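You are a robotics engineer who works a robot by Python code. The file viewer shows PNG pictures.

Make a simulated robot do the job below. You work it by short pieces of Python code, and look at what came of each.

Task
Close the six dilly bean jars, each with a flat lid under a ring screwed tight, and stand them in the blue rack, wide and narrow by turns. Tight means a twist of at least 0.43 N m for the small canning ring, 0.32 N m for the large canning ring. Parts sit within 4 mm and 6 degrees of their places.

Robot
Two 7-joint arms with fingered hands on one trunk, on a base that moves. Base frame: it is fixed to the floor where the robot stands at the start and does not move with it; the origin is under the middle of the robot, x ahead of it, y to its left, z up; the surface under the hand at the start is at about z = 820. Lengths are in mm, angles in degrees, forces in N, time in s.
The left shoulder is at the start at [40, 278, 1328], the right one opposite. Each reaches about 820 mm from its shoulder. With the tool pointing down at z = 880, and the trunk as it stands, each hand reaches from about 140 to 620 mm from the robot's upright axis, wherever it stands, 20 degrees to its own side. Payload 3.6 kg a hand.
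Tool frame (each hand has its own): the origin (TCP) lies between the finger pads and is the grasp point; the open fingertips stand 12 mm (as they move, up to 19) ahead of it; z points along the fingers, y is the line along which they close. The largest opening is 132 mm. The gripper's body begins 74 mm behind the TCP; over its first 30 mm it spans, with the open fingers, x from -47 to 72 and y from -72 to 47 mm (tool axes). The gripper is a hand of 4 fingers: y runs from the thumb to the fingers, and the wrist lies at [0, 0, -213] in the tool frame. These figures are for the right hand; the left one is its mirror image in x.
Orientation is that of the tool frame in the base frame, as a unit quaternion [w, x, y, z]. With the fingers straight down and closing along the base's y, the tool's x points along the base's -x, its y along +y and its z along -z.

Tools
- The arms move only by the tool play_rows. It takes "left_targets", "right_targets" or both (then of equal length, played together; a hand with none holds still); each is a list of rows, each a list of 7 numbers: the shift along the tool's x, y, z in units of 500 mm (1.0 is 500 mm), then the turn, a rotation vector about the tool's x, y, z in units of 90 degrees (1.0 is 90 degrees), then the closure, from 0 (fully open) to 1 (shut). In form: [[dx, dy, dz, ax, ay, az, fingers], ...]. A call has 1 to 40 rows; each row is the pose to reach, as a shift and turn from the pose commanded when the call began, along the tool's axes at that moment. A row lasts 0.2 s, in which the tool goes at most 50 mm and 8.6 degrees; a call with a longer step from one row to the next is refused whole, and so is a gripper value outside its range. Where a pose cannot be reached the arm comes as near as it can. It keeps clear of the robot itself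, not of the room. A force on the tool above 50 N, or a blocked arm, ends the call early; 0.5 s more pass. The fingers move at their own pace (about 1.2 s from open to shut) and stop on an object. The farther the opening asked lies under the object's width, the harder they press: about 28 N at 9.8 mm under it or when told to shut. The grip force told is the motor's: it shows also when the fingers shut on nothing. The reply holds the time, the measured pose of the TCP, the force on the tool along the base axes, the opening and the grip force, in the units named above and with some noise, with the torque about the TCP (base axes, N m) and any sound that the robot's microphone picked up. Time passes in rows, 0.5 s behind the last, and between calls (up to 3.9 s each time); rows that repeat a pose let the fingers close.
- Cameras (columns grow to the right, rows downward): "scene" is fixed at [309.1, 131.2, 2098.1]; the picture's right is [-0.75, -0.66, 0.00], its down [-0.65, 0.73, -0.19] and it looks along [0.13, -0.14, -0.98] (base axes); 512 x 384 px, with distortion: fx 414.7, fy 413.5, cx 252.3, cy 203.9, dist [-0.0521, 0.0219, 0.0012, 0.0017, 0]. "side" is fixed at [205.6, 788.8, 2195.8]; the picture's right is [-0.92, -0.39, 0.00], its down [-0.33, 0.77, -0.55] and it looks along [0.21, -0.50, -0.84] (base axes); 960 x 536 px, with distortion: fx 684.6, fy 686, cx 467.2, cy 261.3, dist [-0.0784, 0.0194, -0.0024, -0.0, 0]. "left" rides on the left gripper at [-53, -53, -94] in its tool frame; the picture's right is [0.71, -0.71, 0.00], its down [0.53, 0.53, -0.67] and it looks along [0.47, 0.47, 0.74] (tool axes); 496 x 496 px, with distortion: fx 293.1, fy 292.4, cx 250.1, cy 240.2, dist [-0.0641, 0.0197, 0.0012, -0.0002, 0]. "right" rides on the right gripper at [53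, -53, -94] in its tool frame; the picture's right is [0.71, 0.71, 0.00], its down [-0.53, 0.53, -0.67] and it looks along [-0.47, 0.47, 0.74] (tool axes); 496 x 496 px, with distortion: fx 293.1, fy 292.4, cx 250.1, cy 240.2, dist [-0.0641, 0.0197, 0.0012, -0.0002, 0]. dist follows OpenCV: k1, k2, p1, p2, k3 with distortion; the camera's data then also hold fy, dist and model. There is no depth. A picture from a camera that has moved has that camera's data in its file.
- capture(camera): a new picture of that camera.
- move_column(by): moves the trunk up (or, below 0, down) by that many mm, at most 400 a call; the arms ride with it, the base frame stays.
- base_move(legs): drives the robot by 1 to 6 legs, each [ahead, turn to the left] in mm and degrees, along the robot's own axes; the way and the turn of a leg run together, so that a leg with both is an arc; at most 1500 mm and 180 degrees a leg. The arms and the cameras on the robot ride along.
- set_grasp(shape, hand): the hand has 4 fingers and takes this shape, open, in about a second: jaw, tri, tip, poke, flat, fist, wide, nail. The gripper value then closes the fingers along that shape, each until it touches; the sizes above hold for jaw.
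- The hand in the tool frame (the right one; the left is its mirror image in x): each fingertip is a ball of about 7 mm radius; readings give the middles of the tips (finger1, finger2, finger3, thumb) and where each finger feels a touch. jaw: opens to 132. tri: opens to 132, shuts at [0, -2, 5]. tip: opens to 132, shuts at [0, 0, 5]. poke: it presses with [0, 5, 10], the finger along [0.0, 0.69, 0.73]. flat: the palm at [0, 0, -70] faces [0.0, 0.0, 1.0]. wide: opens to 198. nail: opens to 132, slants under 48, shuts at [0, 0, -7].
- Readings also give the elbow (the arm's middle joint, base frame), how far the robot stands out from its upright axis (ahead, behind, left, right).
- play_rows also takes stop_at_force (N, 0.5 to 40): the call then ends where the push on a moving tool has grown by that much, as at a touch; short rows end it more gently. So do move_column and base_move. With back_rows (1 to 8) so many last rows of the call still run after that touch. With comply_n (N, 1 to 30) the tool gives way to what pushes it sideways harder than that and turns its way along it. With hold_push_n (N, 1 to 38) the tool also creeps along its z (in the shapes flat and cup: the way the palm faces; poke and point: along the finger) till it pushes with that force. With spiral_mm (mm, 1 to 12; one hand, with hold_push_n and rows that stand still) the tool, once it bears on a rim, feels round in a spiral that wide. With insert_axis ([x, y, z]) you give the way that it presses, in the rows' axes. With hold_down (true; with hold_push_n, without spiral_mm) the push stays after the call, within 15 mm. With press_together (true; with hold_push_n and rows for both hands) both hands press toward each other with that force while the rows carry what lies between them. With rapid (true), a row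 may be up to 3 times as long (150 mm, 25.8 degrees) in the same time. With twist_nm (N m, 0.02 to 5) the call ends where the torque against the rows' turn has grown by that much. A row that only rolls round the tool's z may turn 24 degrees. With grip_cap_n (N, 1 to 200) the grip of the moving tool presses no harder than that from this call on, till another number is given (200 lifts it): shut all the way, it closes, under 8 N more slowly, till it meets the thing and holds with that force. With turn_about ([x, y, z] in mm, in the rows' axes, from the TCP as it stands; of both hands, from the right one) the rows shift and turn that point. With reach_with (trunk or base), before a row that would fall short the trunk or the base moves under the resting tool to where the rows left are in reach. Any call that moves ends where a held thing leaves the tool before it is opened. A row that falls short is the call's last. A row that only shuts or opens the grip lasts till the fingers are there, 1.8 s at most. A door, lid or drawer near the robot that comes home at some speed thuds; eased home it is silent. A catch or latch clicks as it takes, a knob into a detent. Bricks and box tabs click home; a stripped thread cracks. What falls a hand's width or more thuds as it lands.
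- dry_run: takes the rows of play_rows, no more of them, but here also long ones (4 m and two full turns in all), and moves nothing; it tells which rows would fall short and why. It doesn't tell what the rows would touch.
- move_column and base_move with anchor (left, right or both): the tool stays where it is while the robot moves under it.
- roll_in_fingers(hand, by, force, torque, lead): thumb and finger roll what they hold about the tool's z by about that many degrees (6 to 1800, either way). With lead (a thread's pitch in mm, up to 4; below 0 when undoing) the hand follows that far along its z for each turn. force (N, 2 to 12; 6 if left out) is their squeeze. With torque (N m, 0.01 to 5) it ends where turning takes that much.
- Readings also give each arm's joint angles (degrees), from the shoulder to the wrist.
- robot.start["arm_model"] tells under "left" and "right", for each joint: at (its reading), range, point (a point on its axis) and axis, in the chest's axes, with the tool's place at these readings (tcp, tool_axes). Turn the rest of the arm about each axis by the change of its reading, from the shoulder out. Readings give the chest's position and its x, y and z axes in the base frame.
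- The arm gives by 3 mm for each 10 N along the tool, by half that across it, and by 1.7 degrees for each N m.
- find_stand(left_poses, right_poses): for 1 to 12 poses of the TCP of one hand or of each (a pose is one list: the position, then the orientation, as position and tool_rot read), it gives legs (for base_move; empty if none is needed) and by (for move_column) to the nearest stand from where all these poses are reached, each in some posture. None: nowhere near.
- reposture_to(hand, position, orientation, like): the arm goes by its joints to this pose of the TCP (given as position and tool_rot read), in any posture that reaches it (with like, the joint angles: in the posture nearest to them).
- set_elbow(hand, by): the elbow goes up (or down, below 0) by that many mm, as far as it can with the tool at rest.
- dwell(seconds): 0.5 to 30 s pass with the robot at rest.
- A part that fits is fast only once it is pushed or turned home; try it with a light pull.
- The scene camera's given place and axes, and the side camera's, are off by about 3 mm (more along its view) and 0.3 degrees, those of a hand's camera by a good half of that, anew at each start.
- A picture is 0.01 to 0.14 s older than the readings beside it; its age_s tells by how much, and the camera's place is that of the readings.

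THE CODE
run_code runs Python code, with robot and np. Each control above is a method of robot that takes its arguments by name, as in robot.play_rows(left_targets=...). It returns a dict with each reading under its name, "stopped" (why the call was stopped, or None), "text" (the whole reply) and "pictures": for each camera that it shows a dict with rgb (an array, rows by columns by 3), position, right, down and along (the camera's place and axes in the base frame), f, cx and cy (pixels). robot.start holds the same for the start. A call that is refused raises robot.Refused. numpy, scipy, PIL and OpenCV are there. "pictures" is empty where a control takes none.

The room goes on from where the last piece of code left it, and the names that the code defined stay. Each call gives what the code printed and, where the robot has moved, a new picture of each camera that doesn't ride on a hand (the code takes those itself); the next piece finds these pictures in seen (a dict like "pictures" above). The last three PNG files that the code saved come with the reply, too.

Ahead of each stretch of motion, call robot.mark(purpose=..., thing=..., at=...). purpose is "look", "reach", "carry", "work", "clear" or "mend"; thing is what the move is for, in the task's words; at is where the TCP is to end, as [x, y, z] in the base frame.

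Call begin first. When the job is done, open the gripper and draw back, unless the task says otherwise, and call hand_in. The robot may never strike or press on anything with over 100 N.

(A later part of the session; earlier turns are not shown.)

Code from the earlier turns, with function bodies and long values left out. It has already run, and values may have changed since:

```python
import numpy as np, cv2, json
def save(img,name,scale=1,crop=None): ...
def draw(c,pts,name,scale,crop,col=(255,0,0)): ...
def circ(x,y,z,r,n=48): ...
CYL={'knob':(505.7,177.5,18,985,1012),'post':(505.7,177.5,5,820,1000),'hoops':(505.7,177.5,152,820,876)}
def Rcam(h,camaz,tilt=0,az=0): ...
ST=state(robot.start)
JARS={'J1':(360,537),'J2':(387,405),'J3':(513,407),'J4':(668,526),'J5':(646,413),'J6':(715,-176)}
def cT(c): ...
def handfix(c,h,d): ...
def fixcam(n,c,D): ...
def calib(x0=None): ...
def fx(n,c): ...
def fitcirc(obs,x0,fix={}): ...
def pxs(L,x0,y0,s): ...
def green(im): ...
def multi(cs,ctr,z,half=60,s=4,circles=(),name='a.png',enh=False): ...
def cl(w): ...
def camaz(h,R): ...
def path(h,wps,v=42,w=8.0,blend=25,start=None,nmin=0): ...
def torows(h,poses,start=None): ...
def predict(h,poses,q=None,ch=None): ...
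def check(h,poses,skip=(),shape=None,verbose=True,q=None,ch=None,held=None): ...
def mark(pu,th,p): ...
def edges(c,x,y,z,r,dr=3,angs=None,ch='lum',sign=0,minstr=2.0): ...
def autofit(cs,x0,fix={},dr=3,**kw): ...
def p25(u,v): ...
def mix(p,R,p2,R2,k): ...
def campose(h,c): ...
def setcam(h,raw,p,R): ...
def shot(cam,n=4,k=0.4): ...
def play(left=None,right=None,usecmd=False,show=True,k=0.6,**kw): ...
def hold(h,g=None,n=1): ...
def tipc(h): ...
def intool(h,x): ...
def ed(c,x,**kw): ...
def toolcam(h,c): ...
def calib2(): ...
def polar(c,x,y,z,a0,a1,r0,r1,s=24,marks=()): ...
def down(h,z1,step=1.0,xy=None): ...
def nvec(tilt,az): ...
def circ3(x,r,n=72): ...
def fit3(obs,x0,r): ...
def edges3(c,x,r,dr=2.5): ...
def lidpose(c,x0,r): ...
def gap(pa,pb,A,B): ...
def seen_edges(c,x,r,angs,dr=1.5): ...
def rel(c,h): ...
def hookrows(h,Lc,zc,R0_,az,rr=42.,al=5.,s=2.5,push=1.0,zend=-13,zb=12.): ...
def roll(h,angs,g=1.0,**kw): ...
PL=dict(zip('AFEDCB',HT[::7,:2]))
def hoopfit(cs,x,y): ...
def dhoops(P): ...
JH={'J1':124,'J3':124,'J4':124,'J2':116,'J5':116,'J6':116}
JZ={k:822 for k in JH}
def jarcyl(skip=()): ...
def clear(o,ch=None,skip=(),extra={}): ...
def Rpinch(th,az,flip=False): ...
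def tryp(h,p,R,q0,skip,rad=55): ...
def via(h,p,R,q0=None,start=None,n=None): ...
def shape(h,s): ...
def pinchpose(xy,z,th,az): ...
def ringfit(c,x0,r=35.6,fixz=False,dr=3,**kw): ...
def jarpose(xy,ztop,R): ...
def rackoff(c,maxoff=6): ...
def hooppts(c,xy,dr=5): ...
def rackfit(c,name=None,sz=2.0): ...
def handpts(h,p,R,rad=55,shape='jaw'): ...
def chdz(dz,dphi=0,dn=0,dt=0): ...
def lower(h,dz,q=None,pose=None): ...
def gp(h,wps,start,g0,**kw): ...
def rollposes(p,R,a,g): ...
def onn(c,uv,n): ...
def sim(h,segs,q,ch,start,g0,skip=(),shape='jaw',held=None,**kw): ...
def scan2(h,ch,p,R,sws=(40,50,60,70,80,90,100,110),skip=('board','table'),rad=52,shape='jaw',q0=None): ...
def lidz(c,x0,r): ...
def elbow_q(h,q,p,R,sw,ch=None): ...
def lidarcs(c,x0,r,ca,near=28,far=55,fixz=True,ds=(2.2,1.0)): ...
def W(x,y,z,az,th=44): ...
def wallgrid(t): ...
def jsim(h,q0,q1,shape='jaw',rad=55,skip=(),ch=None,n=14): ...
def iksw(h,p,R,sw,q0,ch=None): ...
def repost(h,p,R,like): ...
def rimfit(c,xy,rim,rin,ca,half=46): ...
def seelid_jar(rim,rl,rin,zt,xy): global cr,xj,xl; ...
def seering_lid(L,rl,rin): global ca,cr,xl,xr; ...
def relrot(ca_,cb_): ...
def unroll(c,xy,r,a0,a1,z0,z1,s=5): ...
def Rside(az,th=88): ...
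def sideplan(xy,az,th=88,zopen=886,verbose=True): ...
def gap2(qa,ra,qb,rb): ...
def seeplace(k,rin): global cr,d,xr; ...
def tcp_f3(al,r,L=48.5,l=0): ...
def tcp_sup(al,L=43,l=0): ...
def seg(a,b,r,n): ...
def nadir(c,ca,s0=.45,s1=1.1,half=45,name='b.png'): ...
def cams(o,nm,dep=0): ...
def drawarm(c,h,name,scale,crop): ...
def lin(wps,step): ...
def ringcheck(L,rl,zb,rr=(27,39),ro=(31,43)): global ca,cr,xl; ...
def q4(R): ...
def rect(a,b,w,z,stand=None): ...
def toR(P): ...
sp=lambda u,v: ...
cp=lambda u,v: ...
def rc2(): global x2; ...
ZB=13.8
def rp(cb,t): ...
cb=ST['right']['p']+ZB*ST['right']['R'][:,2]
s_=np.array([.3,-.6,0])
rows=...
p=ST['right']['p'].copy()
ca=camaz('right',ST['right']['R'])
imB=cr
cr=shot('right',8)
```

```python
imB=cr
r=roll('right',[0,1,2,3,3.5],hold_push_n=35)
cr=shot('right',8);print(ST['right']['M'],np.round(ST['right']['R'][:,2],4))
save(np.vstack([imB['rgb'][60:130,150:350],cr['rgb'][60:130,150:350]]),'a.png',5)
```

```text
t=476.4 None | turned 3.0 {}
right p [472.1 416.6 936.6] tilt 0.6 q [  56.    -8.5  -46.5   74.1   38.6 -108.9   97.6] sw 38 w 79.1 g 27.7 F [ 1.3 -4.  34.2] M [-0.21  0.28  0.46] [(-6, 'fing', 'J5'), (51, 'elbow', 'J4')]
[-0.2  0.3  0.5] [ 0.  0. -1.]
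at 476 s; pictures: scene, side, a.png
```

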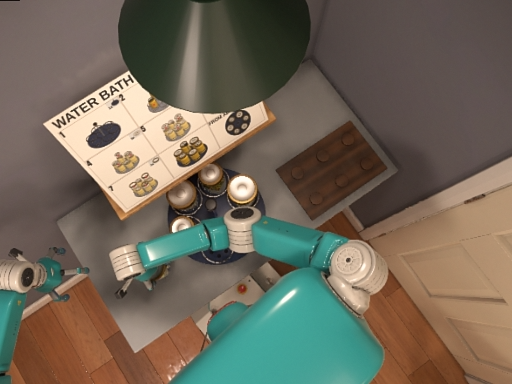

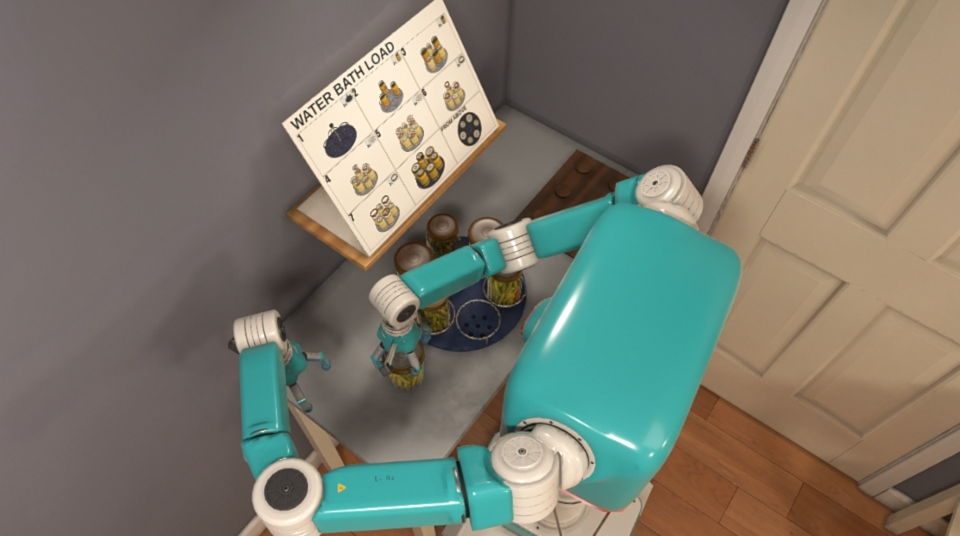

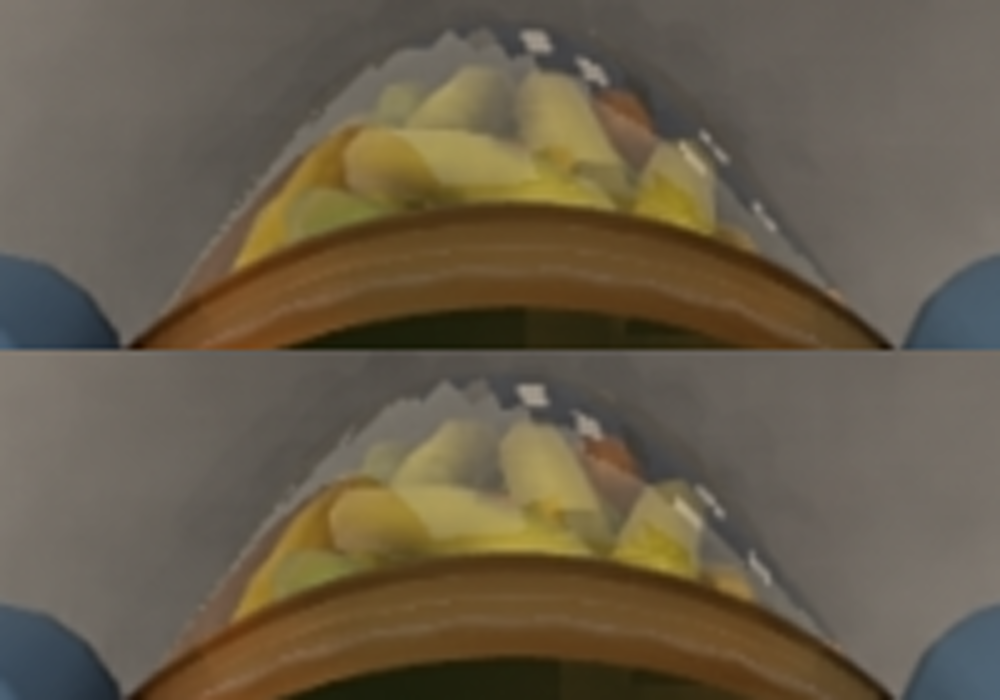

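```python
imB=cr
r=roll('right',[1.3,2.6,3.9,4.5],hold_push_n=35)
cr=shot('right',8);print(ST['right']['M'],np.round(ST['right']['R'][:,2],4))
save(np.vstack([imB['rgb'][60:130,150:350],cr['rgb'][60:130,150:350]]),'a.png',5)
if ST['right']['M'][2]>0.44:
    r=roll('right',[-1,-1.5,-1.5,-1.5,-1.5],hold_push_n=1)
    cr=shot('right',8)
    x2,n_,e=autofit([cr],[*(ST['right']['p']+[0,0,1.5]),37.0],{3:37.0},ch='rb',sign=1,dr=3);print('ring',x2,n_,e,intool('right',x2))
    draw(cr,np.vstack([circ(*x2)]),'b.png',3,(80,60,420,380))
```

```text
t=477.5 None | turned 4.4 {}
right p [471.9 416.5 936.4] tilt 0.6 q [  55.4   -9.   -45.7   74.1   37.5 -109.4  101.3] sw 36 w 79.1 g 27.7 F [ 0.1 -3.2 35.1] M [-0.25  0.24  0.54] [(-6, 'fing', 'J5'), (50, 'elbow', 'J4')]
[-0.2  0.2  0.5] [ 0.  0. -1.]
t=478.6 None | turned -0.0 {'left_mean force': [-0.05, 0.2, 0.14], 'right_mean force': [-0.13, 2.27, 3.44]}
right p [472.6 416.  938.5] tilt 0.1 q [  55.5   -9.   -45.5   74.4   37.7 -110.1  101.4] sw 36 w 79.2 g 27.6 F [-0.5  2.   1.9] M [-0.06  0.06  0.02] [(-5, 'fing', 'J5'), (49, 'elbow', 'J4')]
ring [472.2 416.6 940.7  37. ] [60] 0.2 [ 0.5 -0.2 -3. ]
at 479 s; pictures: scene, side, a.png, b.png
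```

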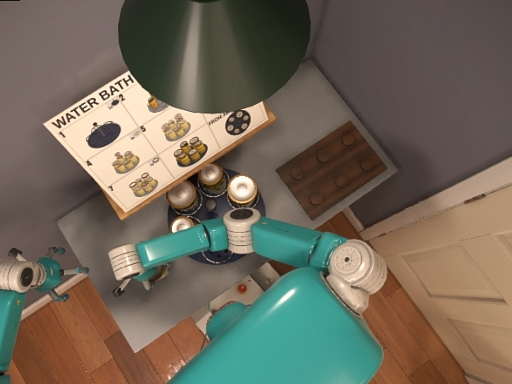

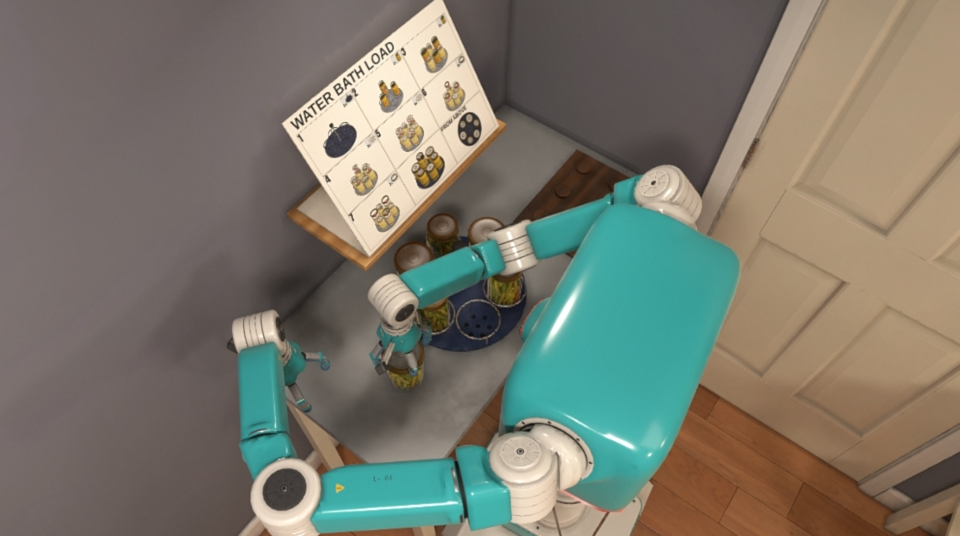

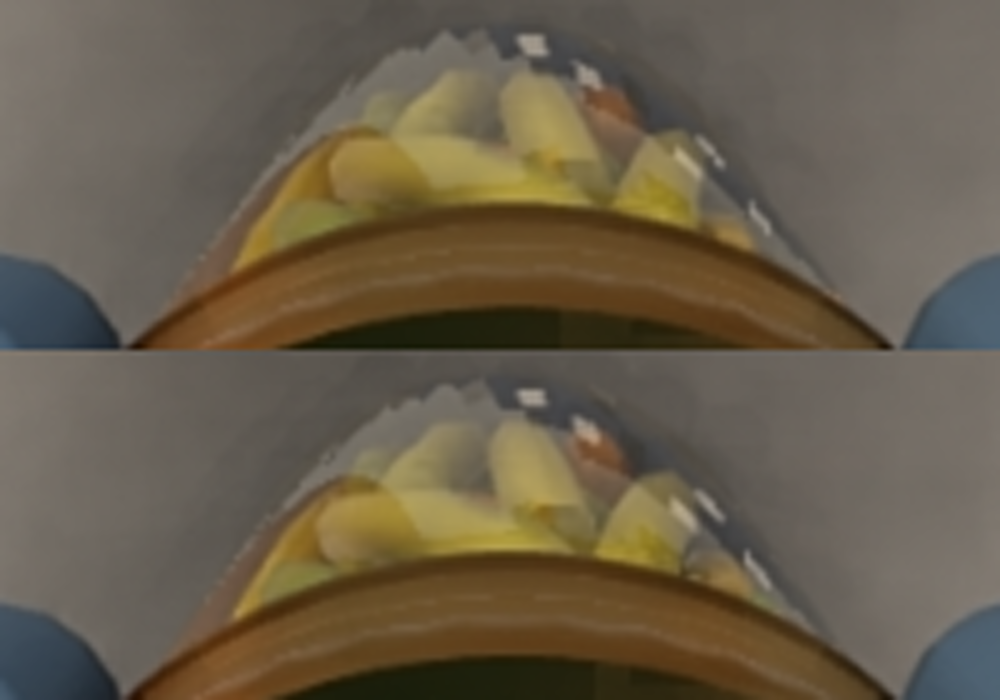

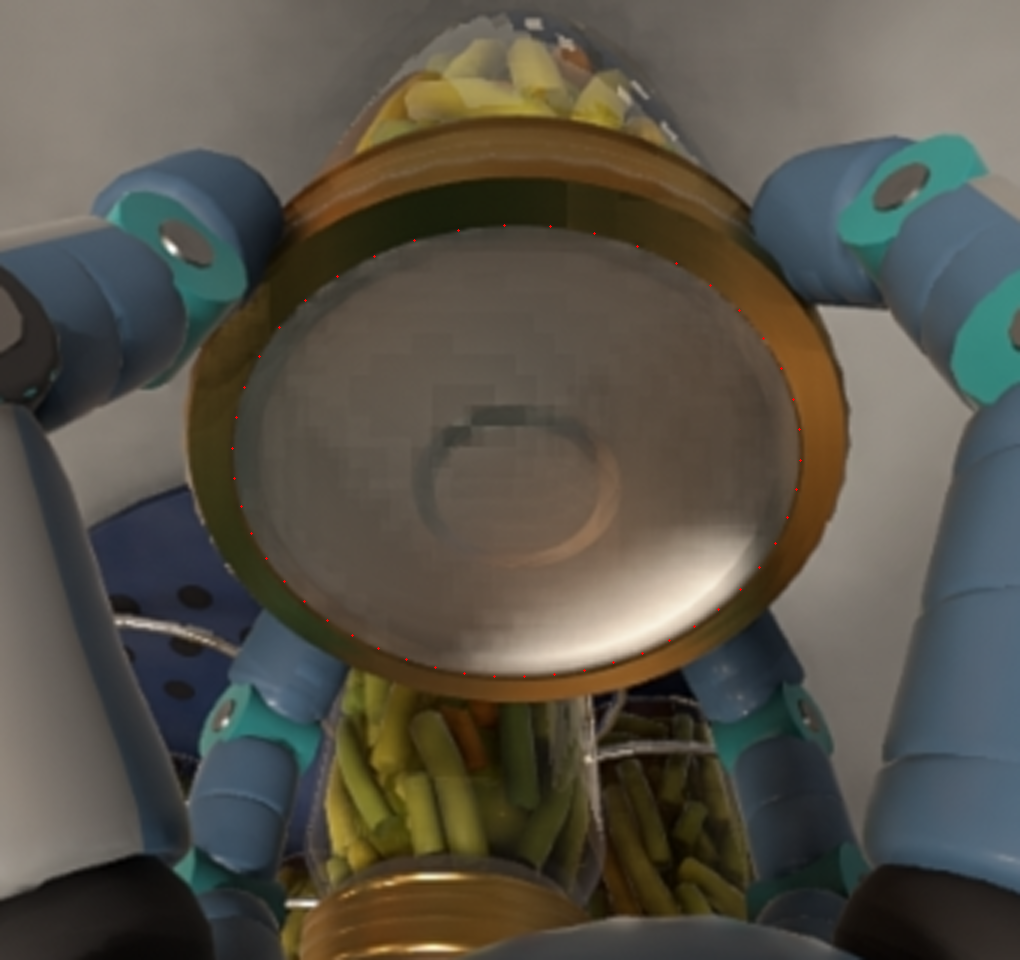

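```python
E=np.array(PL['E']);print(E,CYL['knob'],CYL['post'],camaz('right',ST['right']['R']))
p=ST['right']['p'].copy()
for cz in (95,100,105,110,115,195):
    R=Rcam('right',cz)
    P_=path('right',[(p+[0,0,50],None,None),([420,385,992],R,None),([402,300,992],R,None),([*E,988],R,None),([*E,946],R,None)],v=30)
    pr=predict('right',P_)
    print(cz,end=' ');check('right',[(np.r_[E,z],R,cl(98)) for z in (945,960,980,995)],skip=('J5',),q=pr[-1][0])
```

```text
[417.5 229.2] (504.8, 179.1, 17, 985, 1009) (504.8, 179.1, 5, 820, 1000) 110.25077529746962
95 right 4 rows; end q [  54.2   28.2  -53.1  124.3   68.9 -113.6  140.9] sw 60 lim 1 err 0.000 [(4, ('fing', 'J1'), 0), (19, ('fing', 'knob'), 1), (21, ('fing', 'J4'), 0), (31, ('fing', 'post'), 0), (41, ('body', 'knob'), 0)]
100 right 4 rows; end q [  54.1   28.1  -53.   124.3   68.9 -113.7  135.8] sw 60 lim 1 err 0.000 [(8, ('fing', 'J1'), 0), (16, ('fing', 'J4'), 0), (18, ('fing', 'knob'), 1), (30, ('fing', 'post'), 0), (42, ('body', 'knob'), 0)]
105 right 4 rows; end q [  55.2   29.   -54.1  124.4   69.7 -112.3  131.4] sw 61 lim 3 err 0.000 [(12, ('fing', 'J1'), 0), (12, ('fing', 'J4'), 0), (17, ('fing', 'knob'), 1), (29, ('fing', 'post'), 0), (41, ('body', 'knob'), 0)]
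110 right 4 rows; end q [  55.1   28.9  -54.   124.4   69.6 -112.4  126.3] sw 61 lim 3 err 0.000 [(8, ('fing', 'J4'), 0), (16, ('fing', 'J1'), 0), (18, ('fing', 'knob'), 1), (30, ('fing', 'post'), 0), (40, ('body', 'knob'), 0)]
115 right 4 rows; end q [  54.    28.1  -52.9  124.3   68.8 -113.8  120.8] sw 60 lim 1 err 0.000 [(4, ('fing', 'J4'), 0), (19, ('fing', 'knob'), 1), (21, ('fing', 'J1'), 0), (31, ('fing', 'post'), 0), (40, ('body', 'knob'), 0)]
195 right 4 rows; end q [  54.5   28.4  -53.4  124.3   69.1 -113.2   41. ] sw 60 lim 2 err 0.000 [(12, ('fing', 'J1'), 0), (12, ('fing', 'J4'), 0), (17, ('fing', 'knob'), 1), (29, ('fing', 'post'), 0), (40, ('body', 'knob'), 0)]
at 479 s; pictures: none, as the robot has not moved
```

```python
RE=Rcam('right',105)
RB=path('right',[(p+[0,0,14],Rcam('right',110),None),(p+[-12,-6,46],None,None),([418,365,992],RE,None),([404,300,992],RE,None),([*E,990],RE,None)],v=26,blend=14)
B=check('right',RB,skip=('J5',),held=(44,-117,3))
print(robot.dry_run(right_targets=torows('right',RB))['text'][:200])
```

```text
right 11 rows; end q [  53.6   28.2  -53.5  124.2   68.  -113.3  130.4] sw 60 lim 2 err 0.000 [(8, ('held', 'hoops'), 9), (12, ('held', 'J1'), 8), (17, ('held', 'J4'), 10), (40, ('fing', 'knob'), 10), (40, ('held', 'knob'), 10)]
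every row is in reach
right fingertips at the last pose, as now bent (base frame): [[493.0, 155.0, 985.0], [494.0, 89.0, 985.0], [429.0, 88.0, 985.0], [427.0, 154.0, 986.0]]
at 479 s; pictures: scene, side
```

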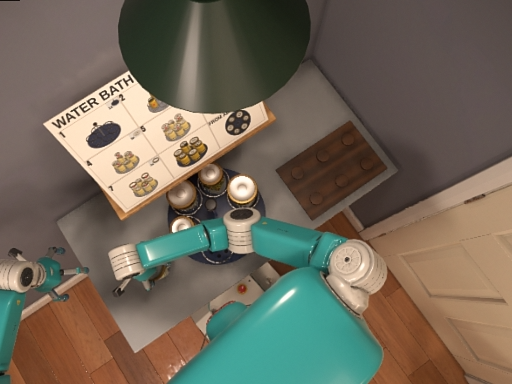

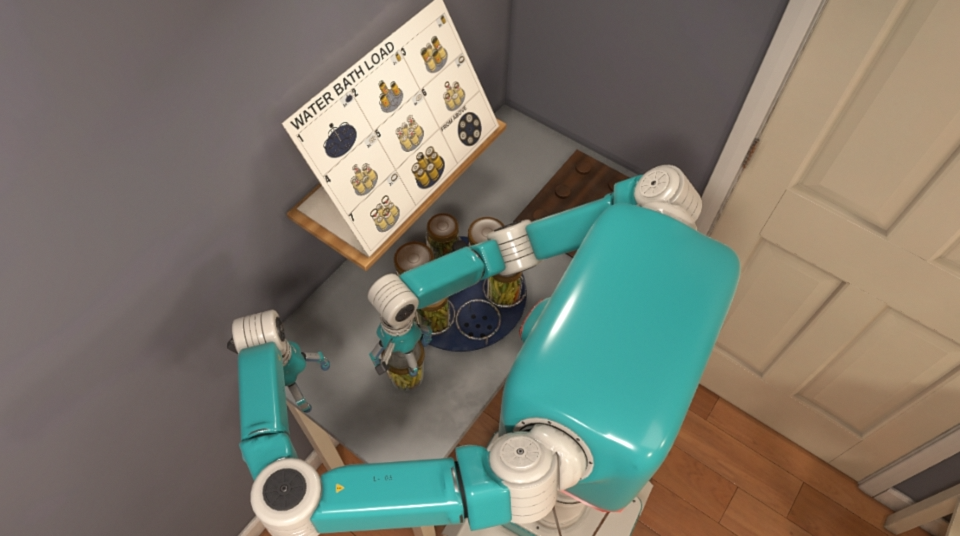

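```python
RB=path('right',[(p+[0,0,14],Rcam('right',110),None),(p+[-12,-6,48],None,None),([416,365,996],RE,None),([401,298,996],RE,None),([*E,993],RE,None)],v=26,blend=14)
mark('carry','dilly bean jar',[*E,945])
play(right=RB)
seeplace('E',37.0)
```

```text
t=481.4   {'right_touch': [[43.6, 0.1, 5.0], [0.0, 42.8, 5.1], [-42.8, 0.1, 5.0], [0.4, -44.5, 5.4]], "right joints allow a turn about the tool's z of": [40.0, -310.0]}
   off [-0.8 -1.6 -1.2] right p [417.  228.3 992.3] tilt 0.2 q [ 65.5  35.5 -65.2 125.4  75.7 -99.3 136. ] sw 76 w 79.5 g 28.1 F [-0.7 -1.  -7.3] M [0.01 0.02 0.04] [(24, 'fing', 'knob'), (31, 'fing', 'J4')]
ring [417.4 228.9 994.3  37. ] [60] 0.2 [ 0.5  0.  -2.3]
rack seen off by [0.8 0.7 0.4] holes 0 hoops {'E': 20} med 0.20
ring off place [-0.9 -1.1] tcp off [-1.2 -1.5] [0.004, 0.002, -1.0]
at 481 s; pictures: scene, side, a.png
```

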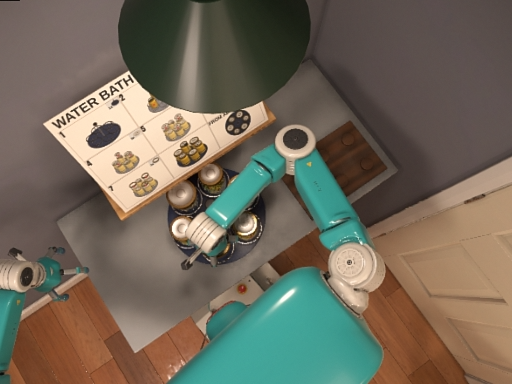

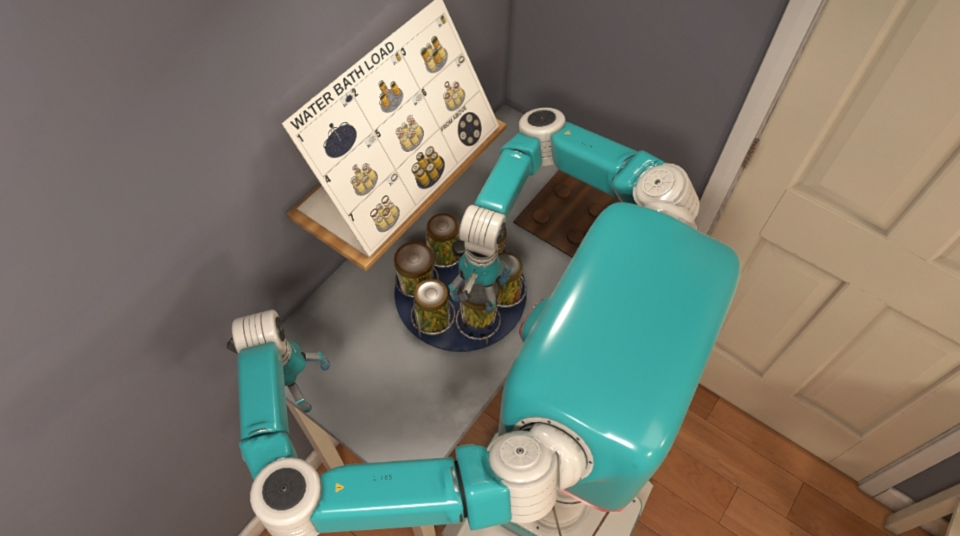

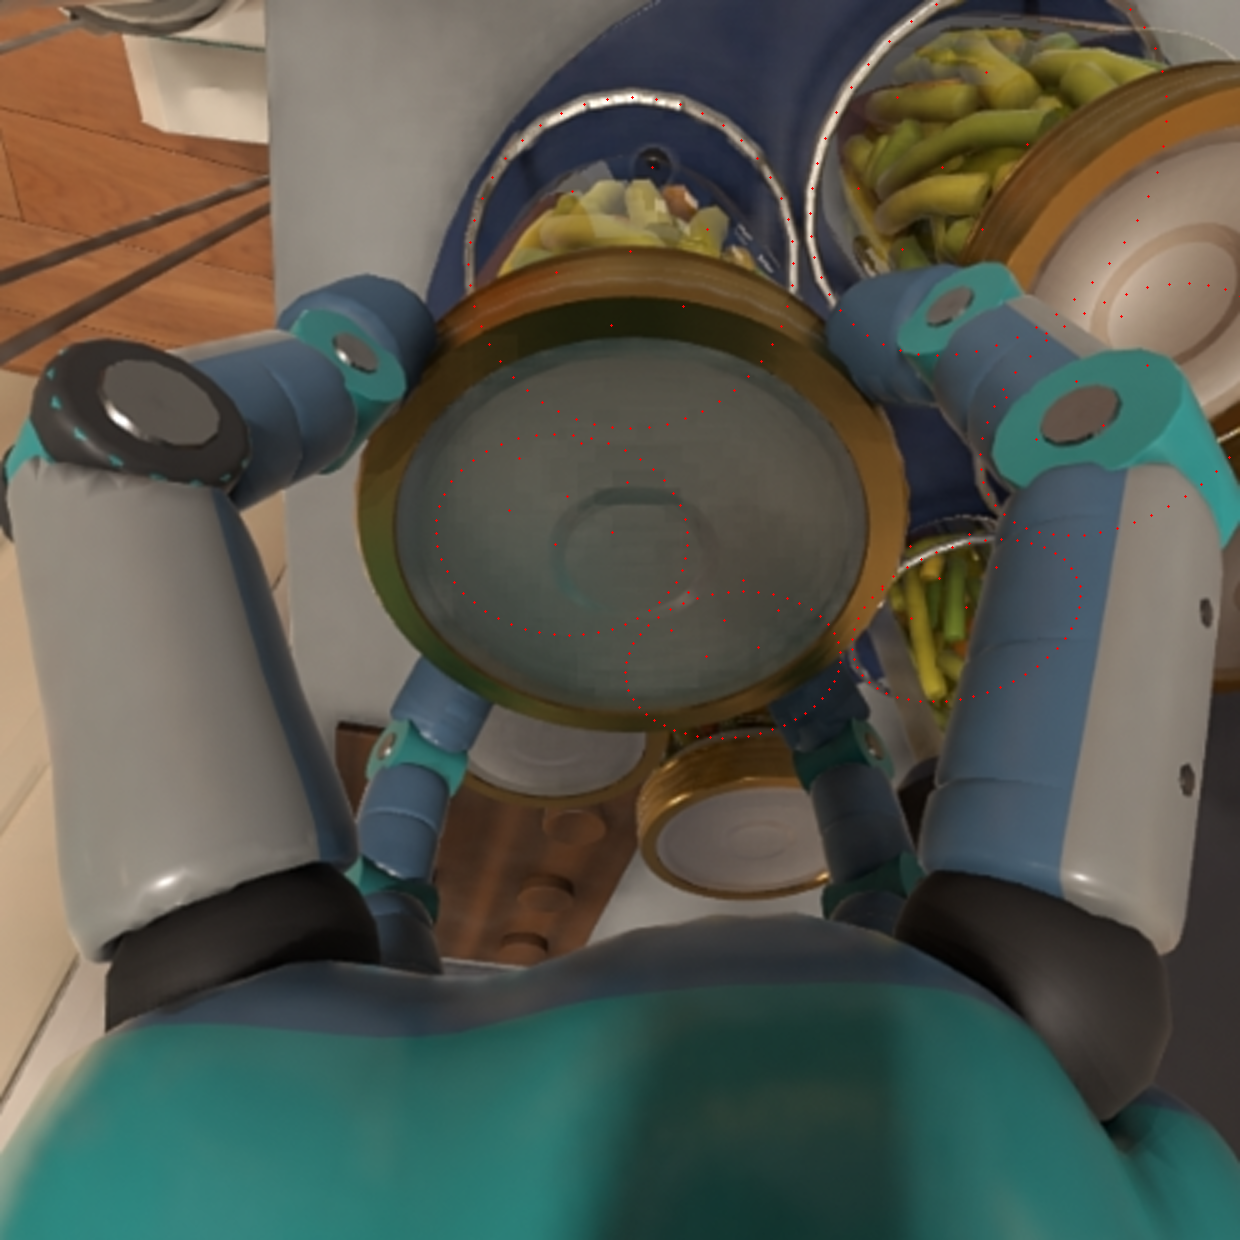

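```python
p=ST['right']['p'].copy();xy=p[:2]+[.9,1.1]
play(right=[(np.r_[xy,z],RE,1.) for z in np.r_[np.arange(988,955,-5),954,951]],stop_at_force=6)
seeplace('E',37.0)
_=nadir(cr,camaz('right',ST['right']['R']),.05,.85,half=50)
```

```text
t=483.6   {'right_touch': [[43.5, -0.1, 5.2], [-0.1, 43.4, 4.8], [-43.1, 0.5, 4.6], [-0.1, -43.8, 5.2]], "right joints allow a turn about the tool's z of": [40.0, -310.0]}
   off [0.1 0.2 1.6] right p [418.1 229.6 952. ] tilt 0.2 q [ 62.1  34.5 -69.2 122.4  70.1 -96.5 133.6] sw 76 w 79.5 g 27.7 F [ 0.3 -0.2 -6.4] M [0.01 0.01 0.01] [(15, 'fing', 'J1'), (15, 'fing', 'J4')]
ring [418.5 229.6 954.3  37. ] [60] 0.2 [ 0.5 -0.1 -2.5]
rack seen off by [0.2 0.5 2.4] holes 1 hoops {'E': 19, 'B': 4} med 0.39
ring off place [ 0.8 -0.2] tcp off [ 0.6 -0.7] [-0.001, -0.004, -1.0]
at 484 s; pictures: scene, side, a.png, b.png
```

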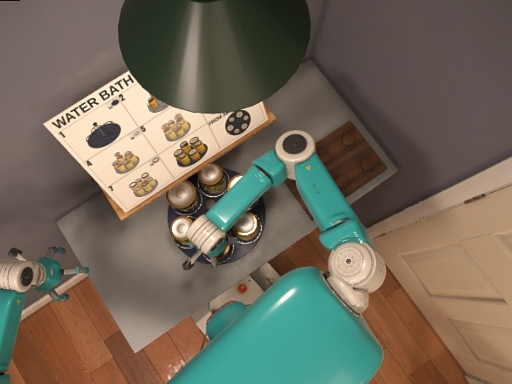

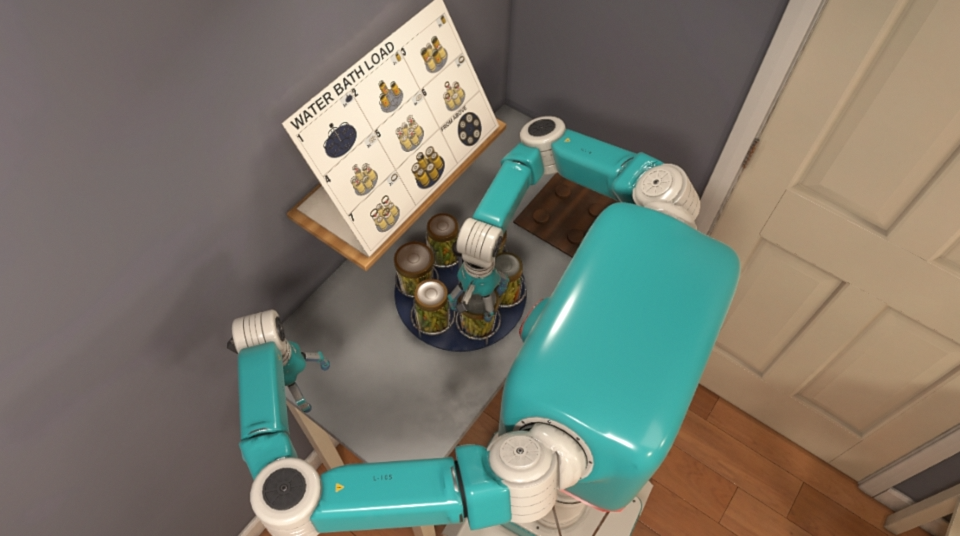

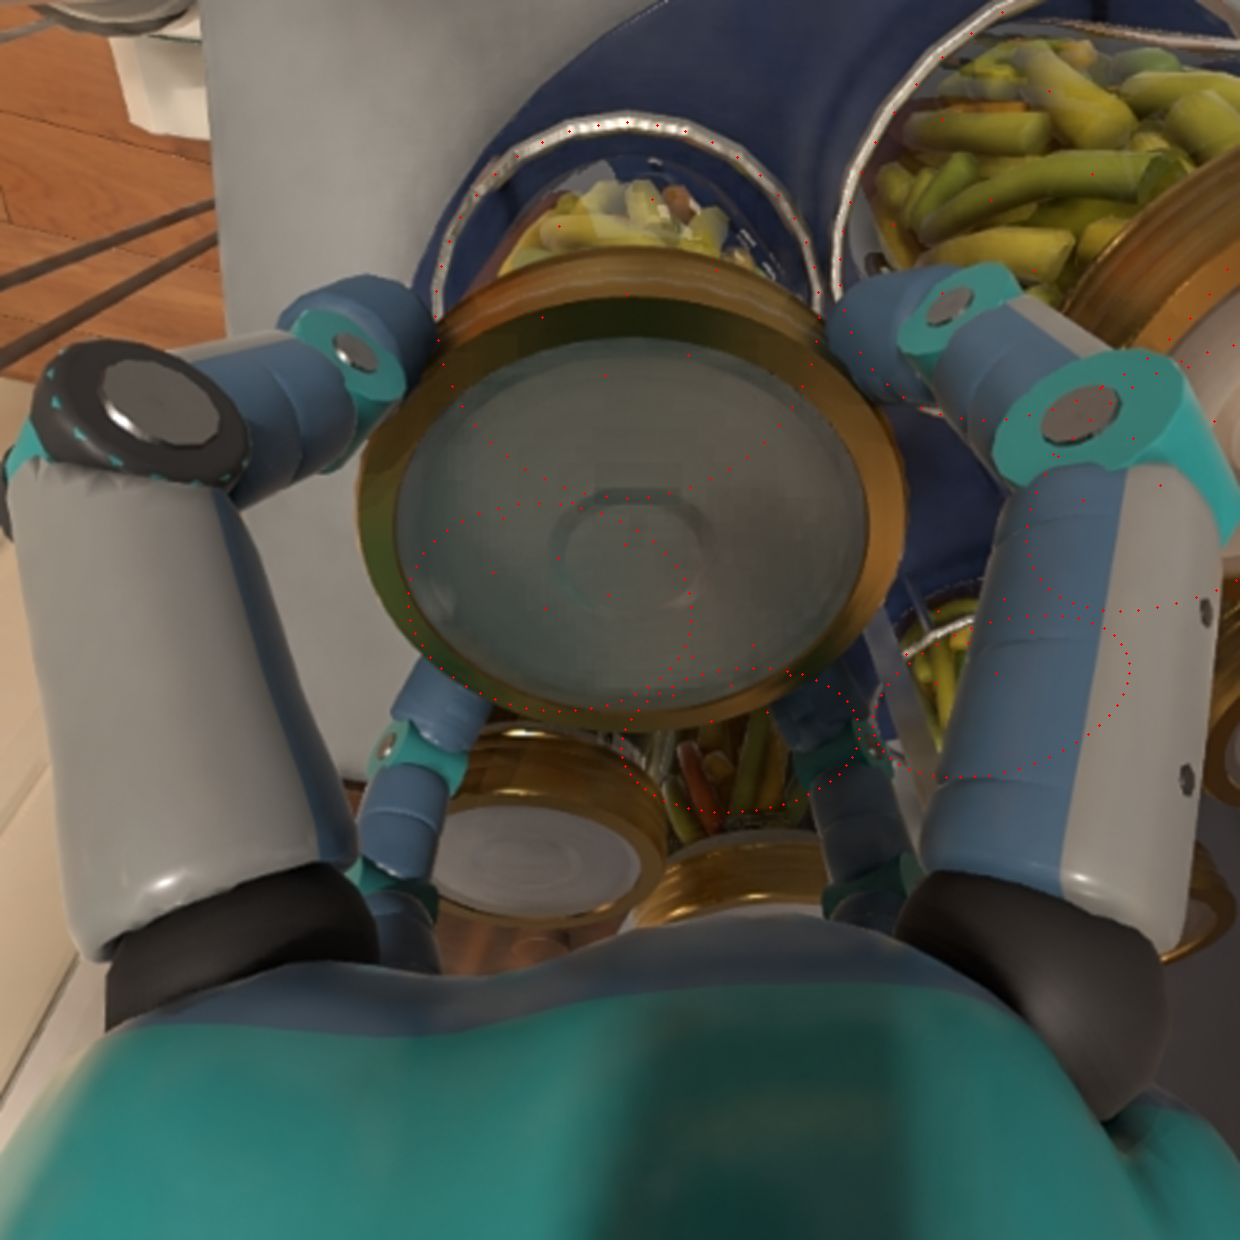

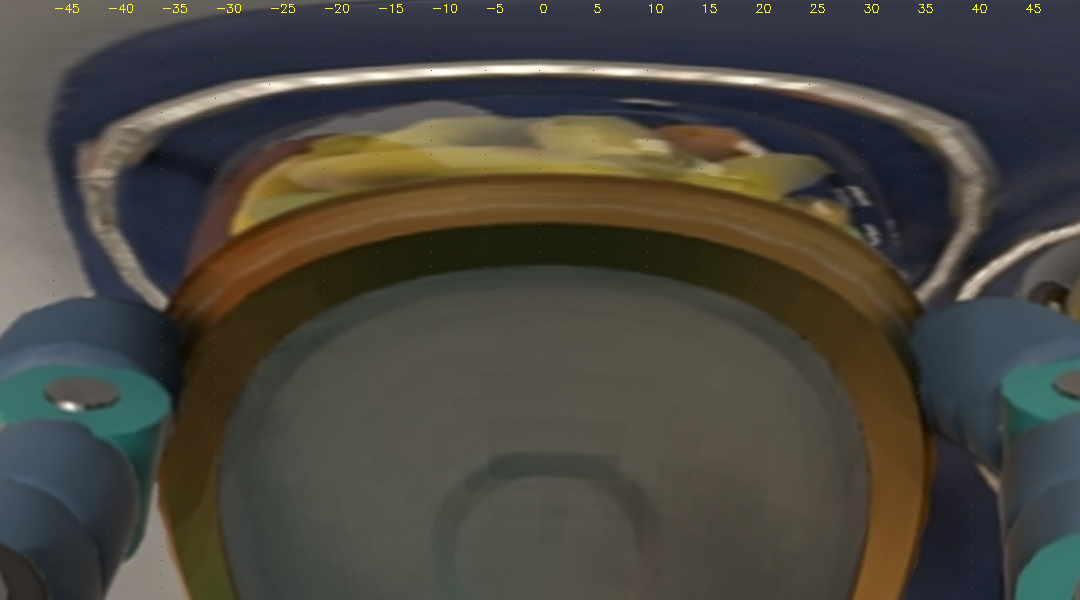

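```python
p=ST['right']['p'].copy();xy=p[:2]+[-.7,0]
play(right=[(np.r_[xy,z],RE,1.) for z in np.arange(p[2]-1.6,940,-1.4)],stop_at_force=6)
seeplace('E',37.0)
_=nadir(cr,camaz('right',ST['right']['R']),.05,.85,half=50)
```

```text
t=485.6 STOP: stopped in row 8 (right hand): the force on the tool changed by as much as was asked; the commanded pose now lies on the row's line, as far along as the tool got {'right_touch': [[43.3, 0.2, 5.5], [0.5, 42.6, 4.0], [-42.9, -0.4, 5.8], [0.0, -44.0, 4.9]], "right joints allow a turn about the tool's z of": [50.0, -310.0], 'stopped in row 8 (right hand)': "the force on the tool changed by as much as was asked; the commanded pose now lies on the row's line, as far along as the tool got"}
   off [0.3 1.4 4.7] right p [417.9 230.4 945.1] tilt 0.1 q [ 61.3  34.3 -69.9 122.2  68.7 -95.8 133.4] sw 76 w 79.4 g 27.7 F [ 1.  -0.6 -3.8] M [-0.03  0.05  0.04] [(15, 'fing', 'J1'), (16, 'fing', 'J4')]
ring [418.4 230.4 947.4  37. ] [60] 0.2 [ 0.5 -0.  -2.6]
rack seen off by [0.7 0.4 2.7] holes 1 hoops {'E': 16} med 0.25
ring off place [0.2 0.8] tcp off [-0.1  0.3] [0.001, 0.001, -1.0]
at 486 s; pictures: scene, side, a.png, b.png
```

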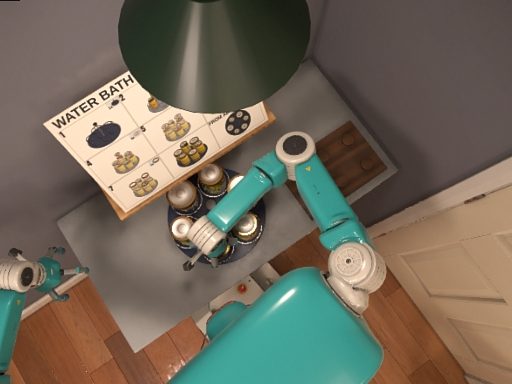

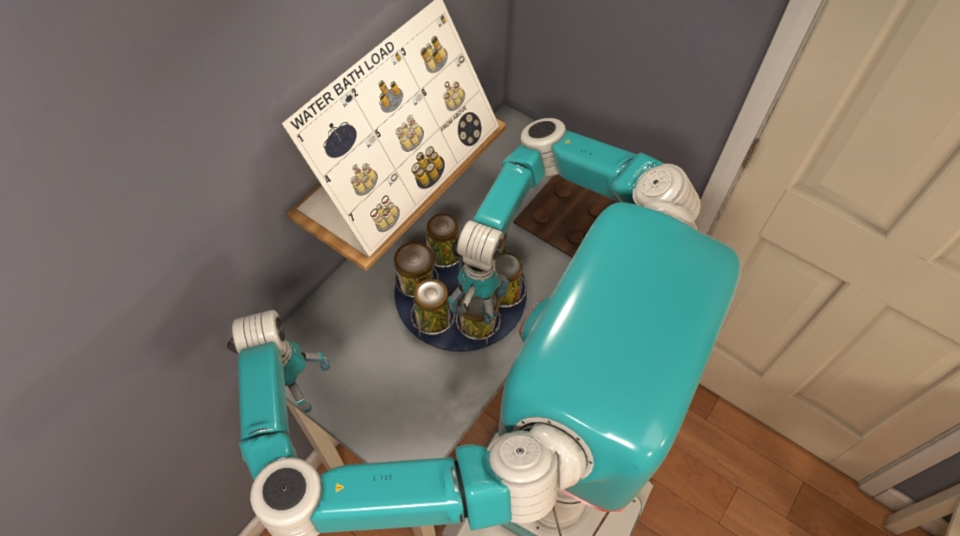

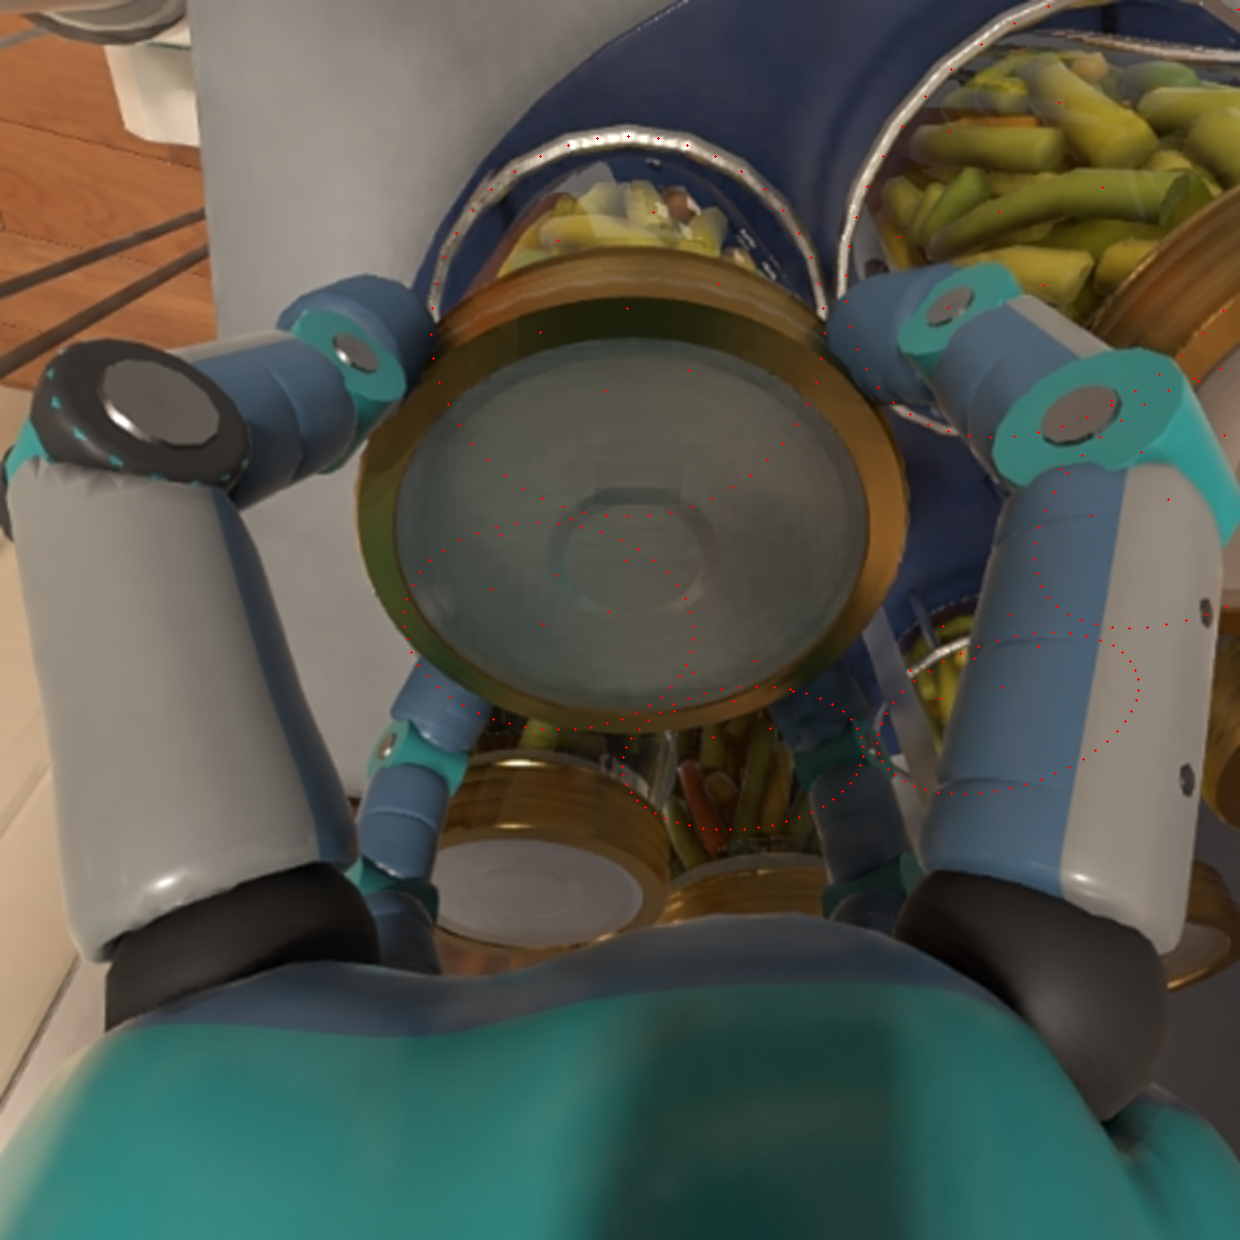

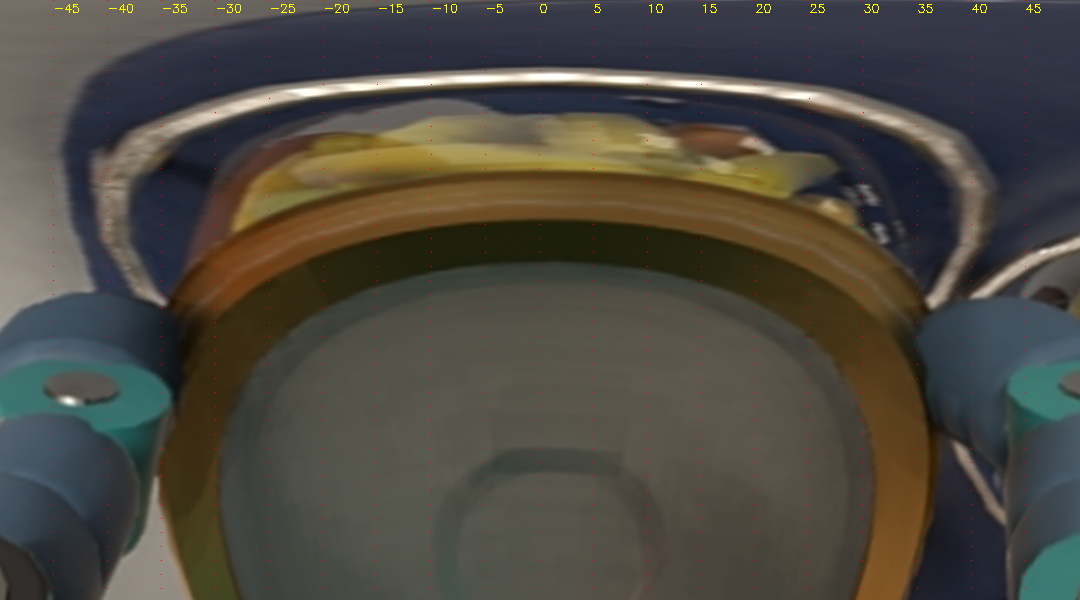

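```python
p=ST['right']['p']+[0,0,-1.];R=ST['right']['R']
mark('clear','dilly bean jar',p+[0,0,52])
play(right=[(p,R,1.),(p,R,cl(88)),(p,R,cl(101)),(p+[0,0,8],R,cl(101)),(p+[0,0,24],R,cl(101)),(p+[0,0,42],R,cl(101)),(p+[0,0,52],R,cl(101))])
JARS['J5']=tuple(E);JZ['J5']=830;JH['J5']=118
cr=shot('right',8);d_=rackfit(cr,'a.png')
xr,n_,e=autofit([cr],[*E,947.5,37.0],{3:37.0},ch='rb',sign=1);print('ring',xr,n_,e,'off',xr[:2]-d_[:2]-PL['E'])
```

```text
t=492.7   {"right joints allow a turn about the tool's z of": [40.0, -310.0]}
   off [-1.   1.  -0.2] right p [417.5 230.6 995.8] tilt 0.2 q [ 65.7  35.1 -64.4 124.9  76.2 -99.9 135.8] sw 75 w 96.4 g 0.1 F [-0.2 -0.5  0.5] M [0.01 0.03 0.04] [(21, 'fing', 'knob'), (33, 'fing', 'J1')]
rack seen off by [0.5 0.4 0. ] holes 0 hoops {'A': 6, 'F': 6, 'E': 13, 'B': 5} med 0.34
ring [418.  231.4 948.8  37. ] [60] 0.1 off [-0.   1.8]
at 493 s; pictures: scene, side, a.png
```

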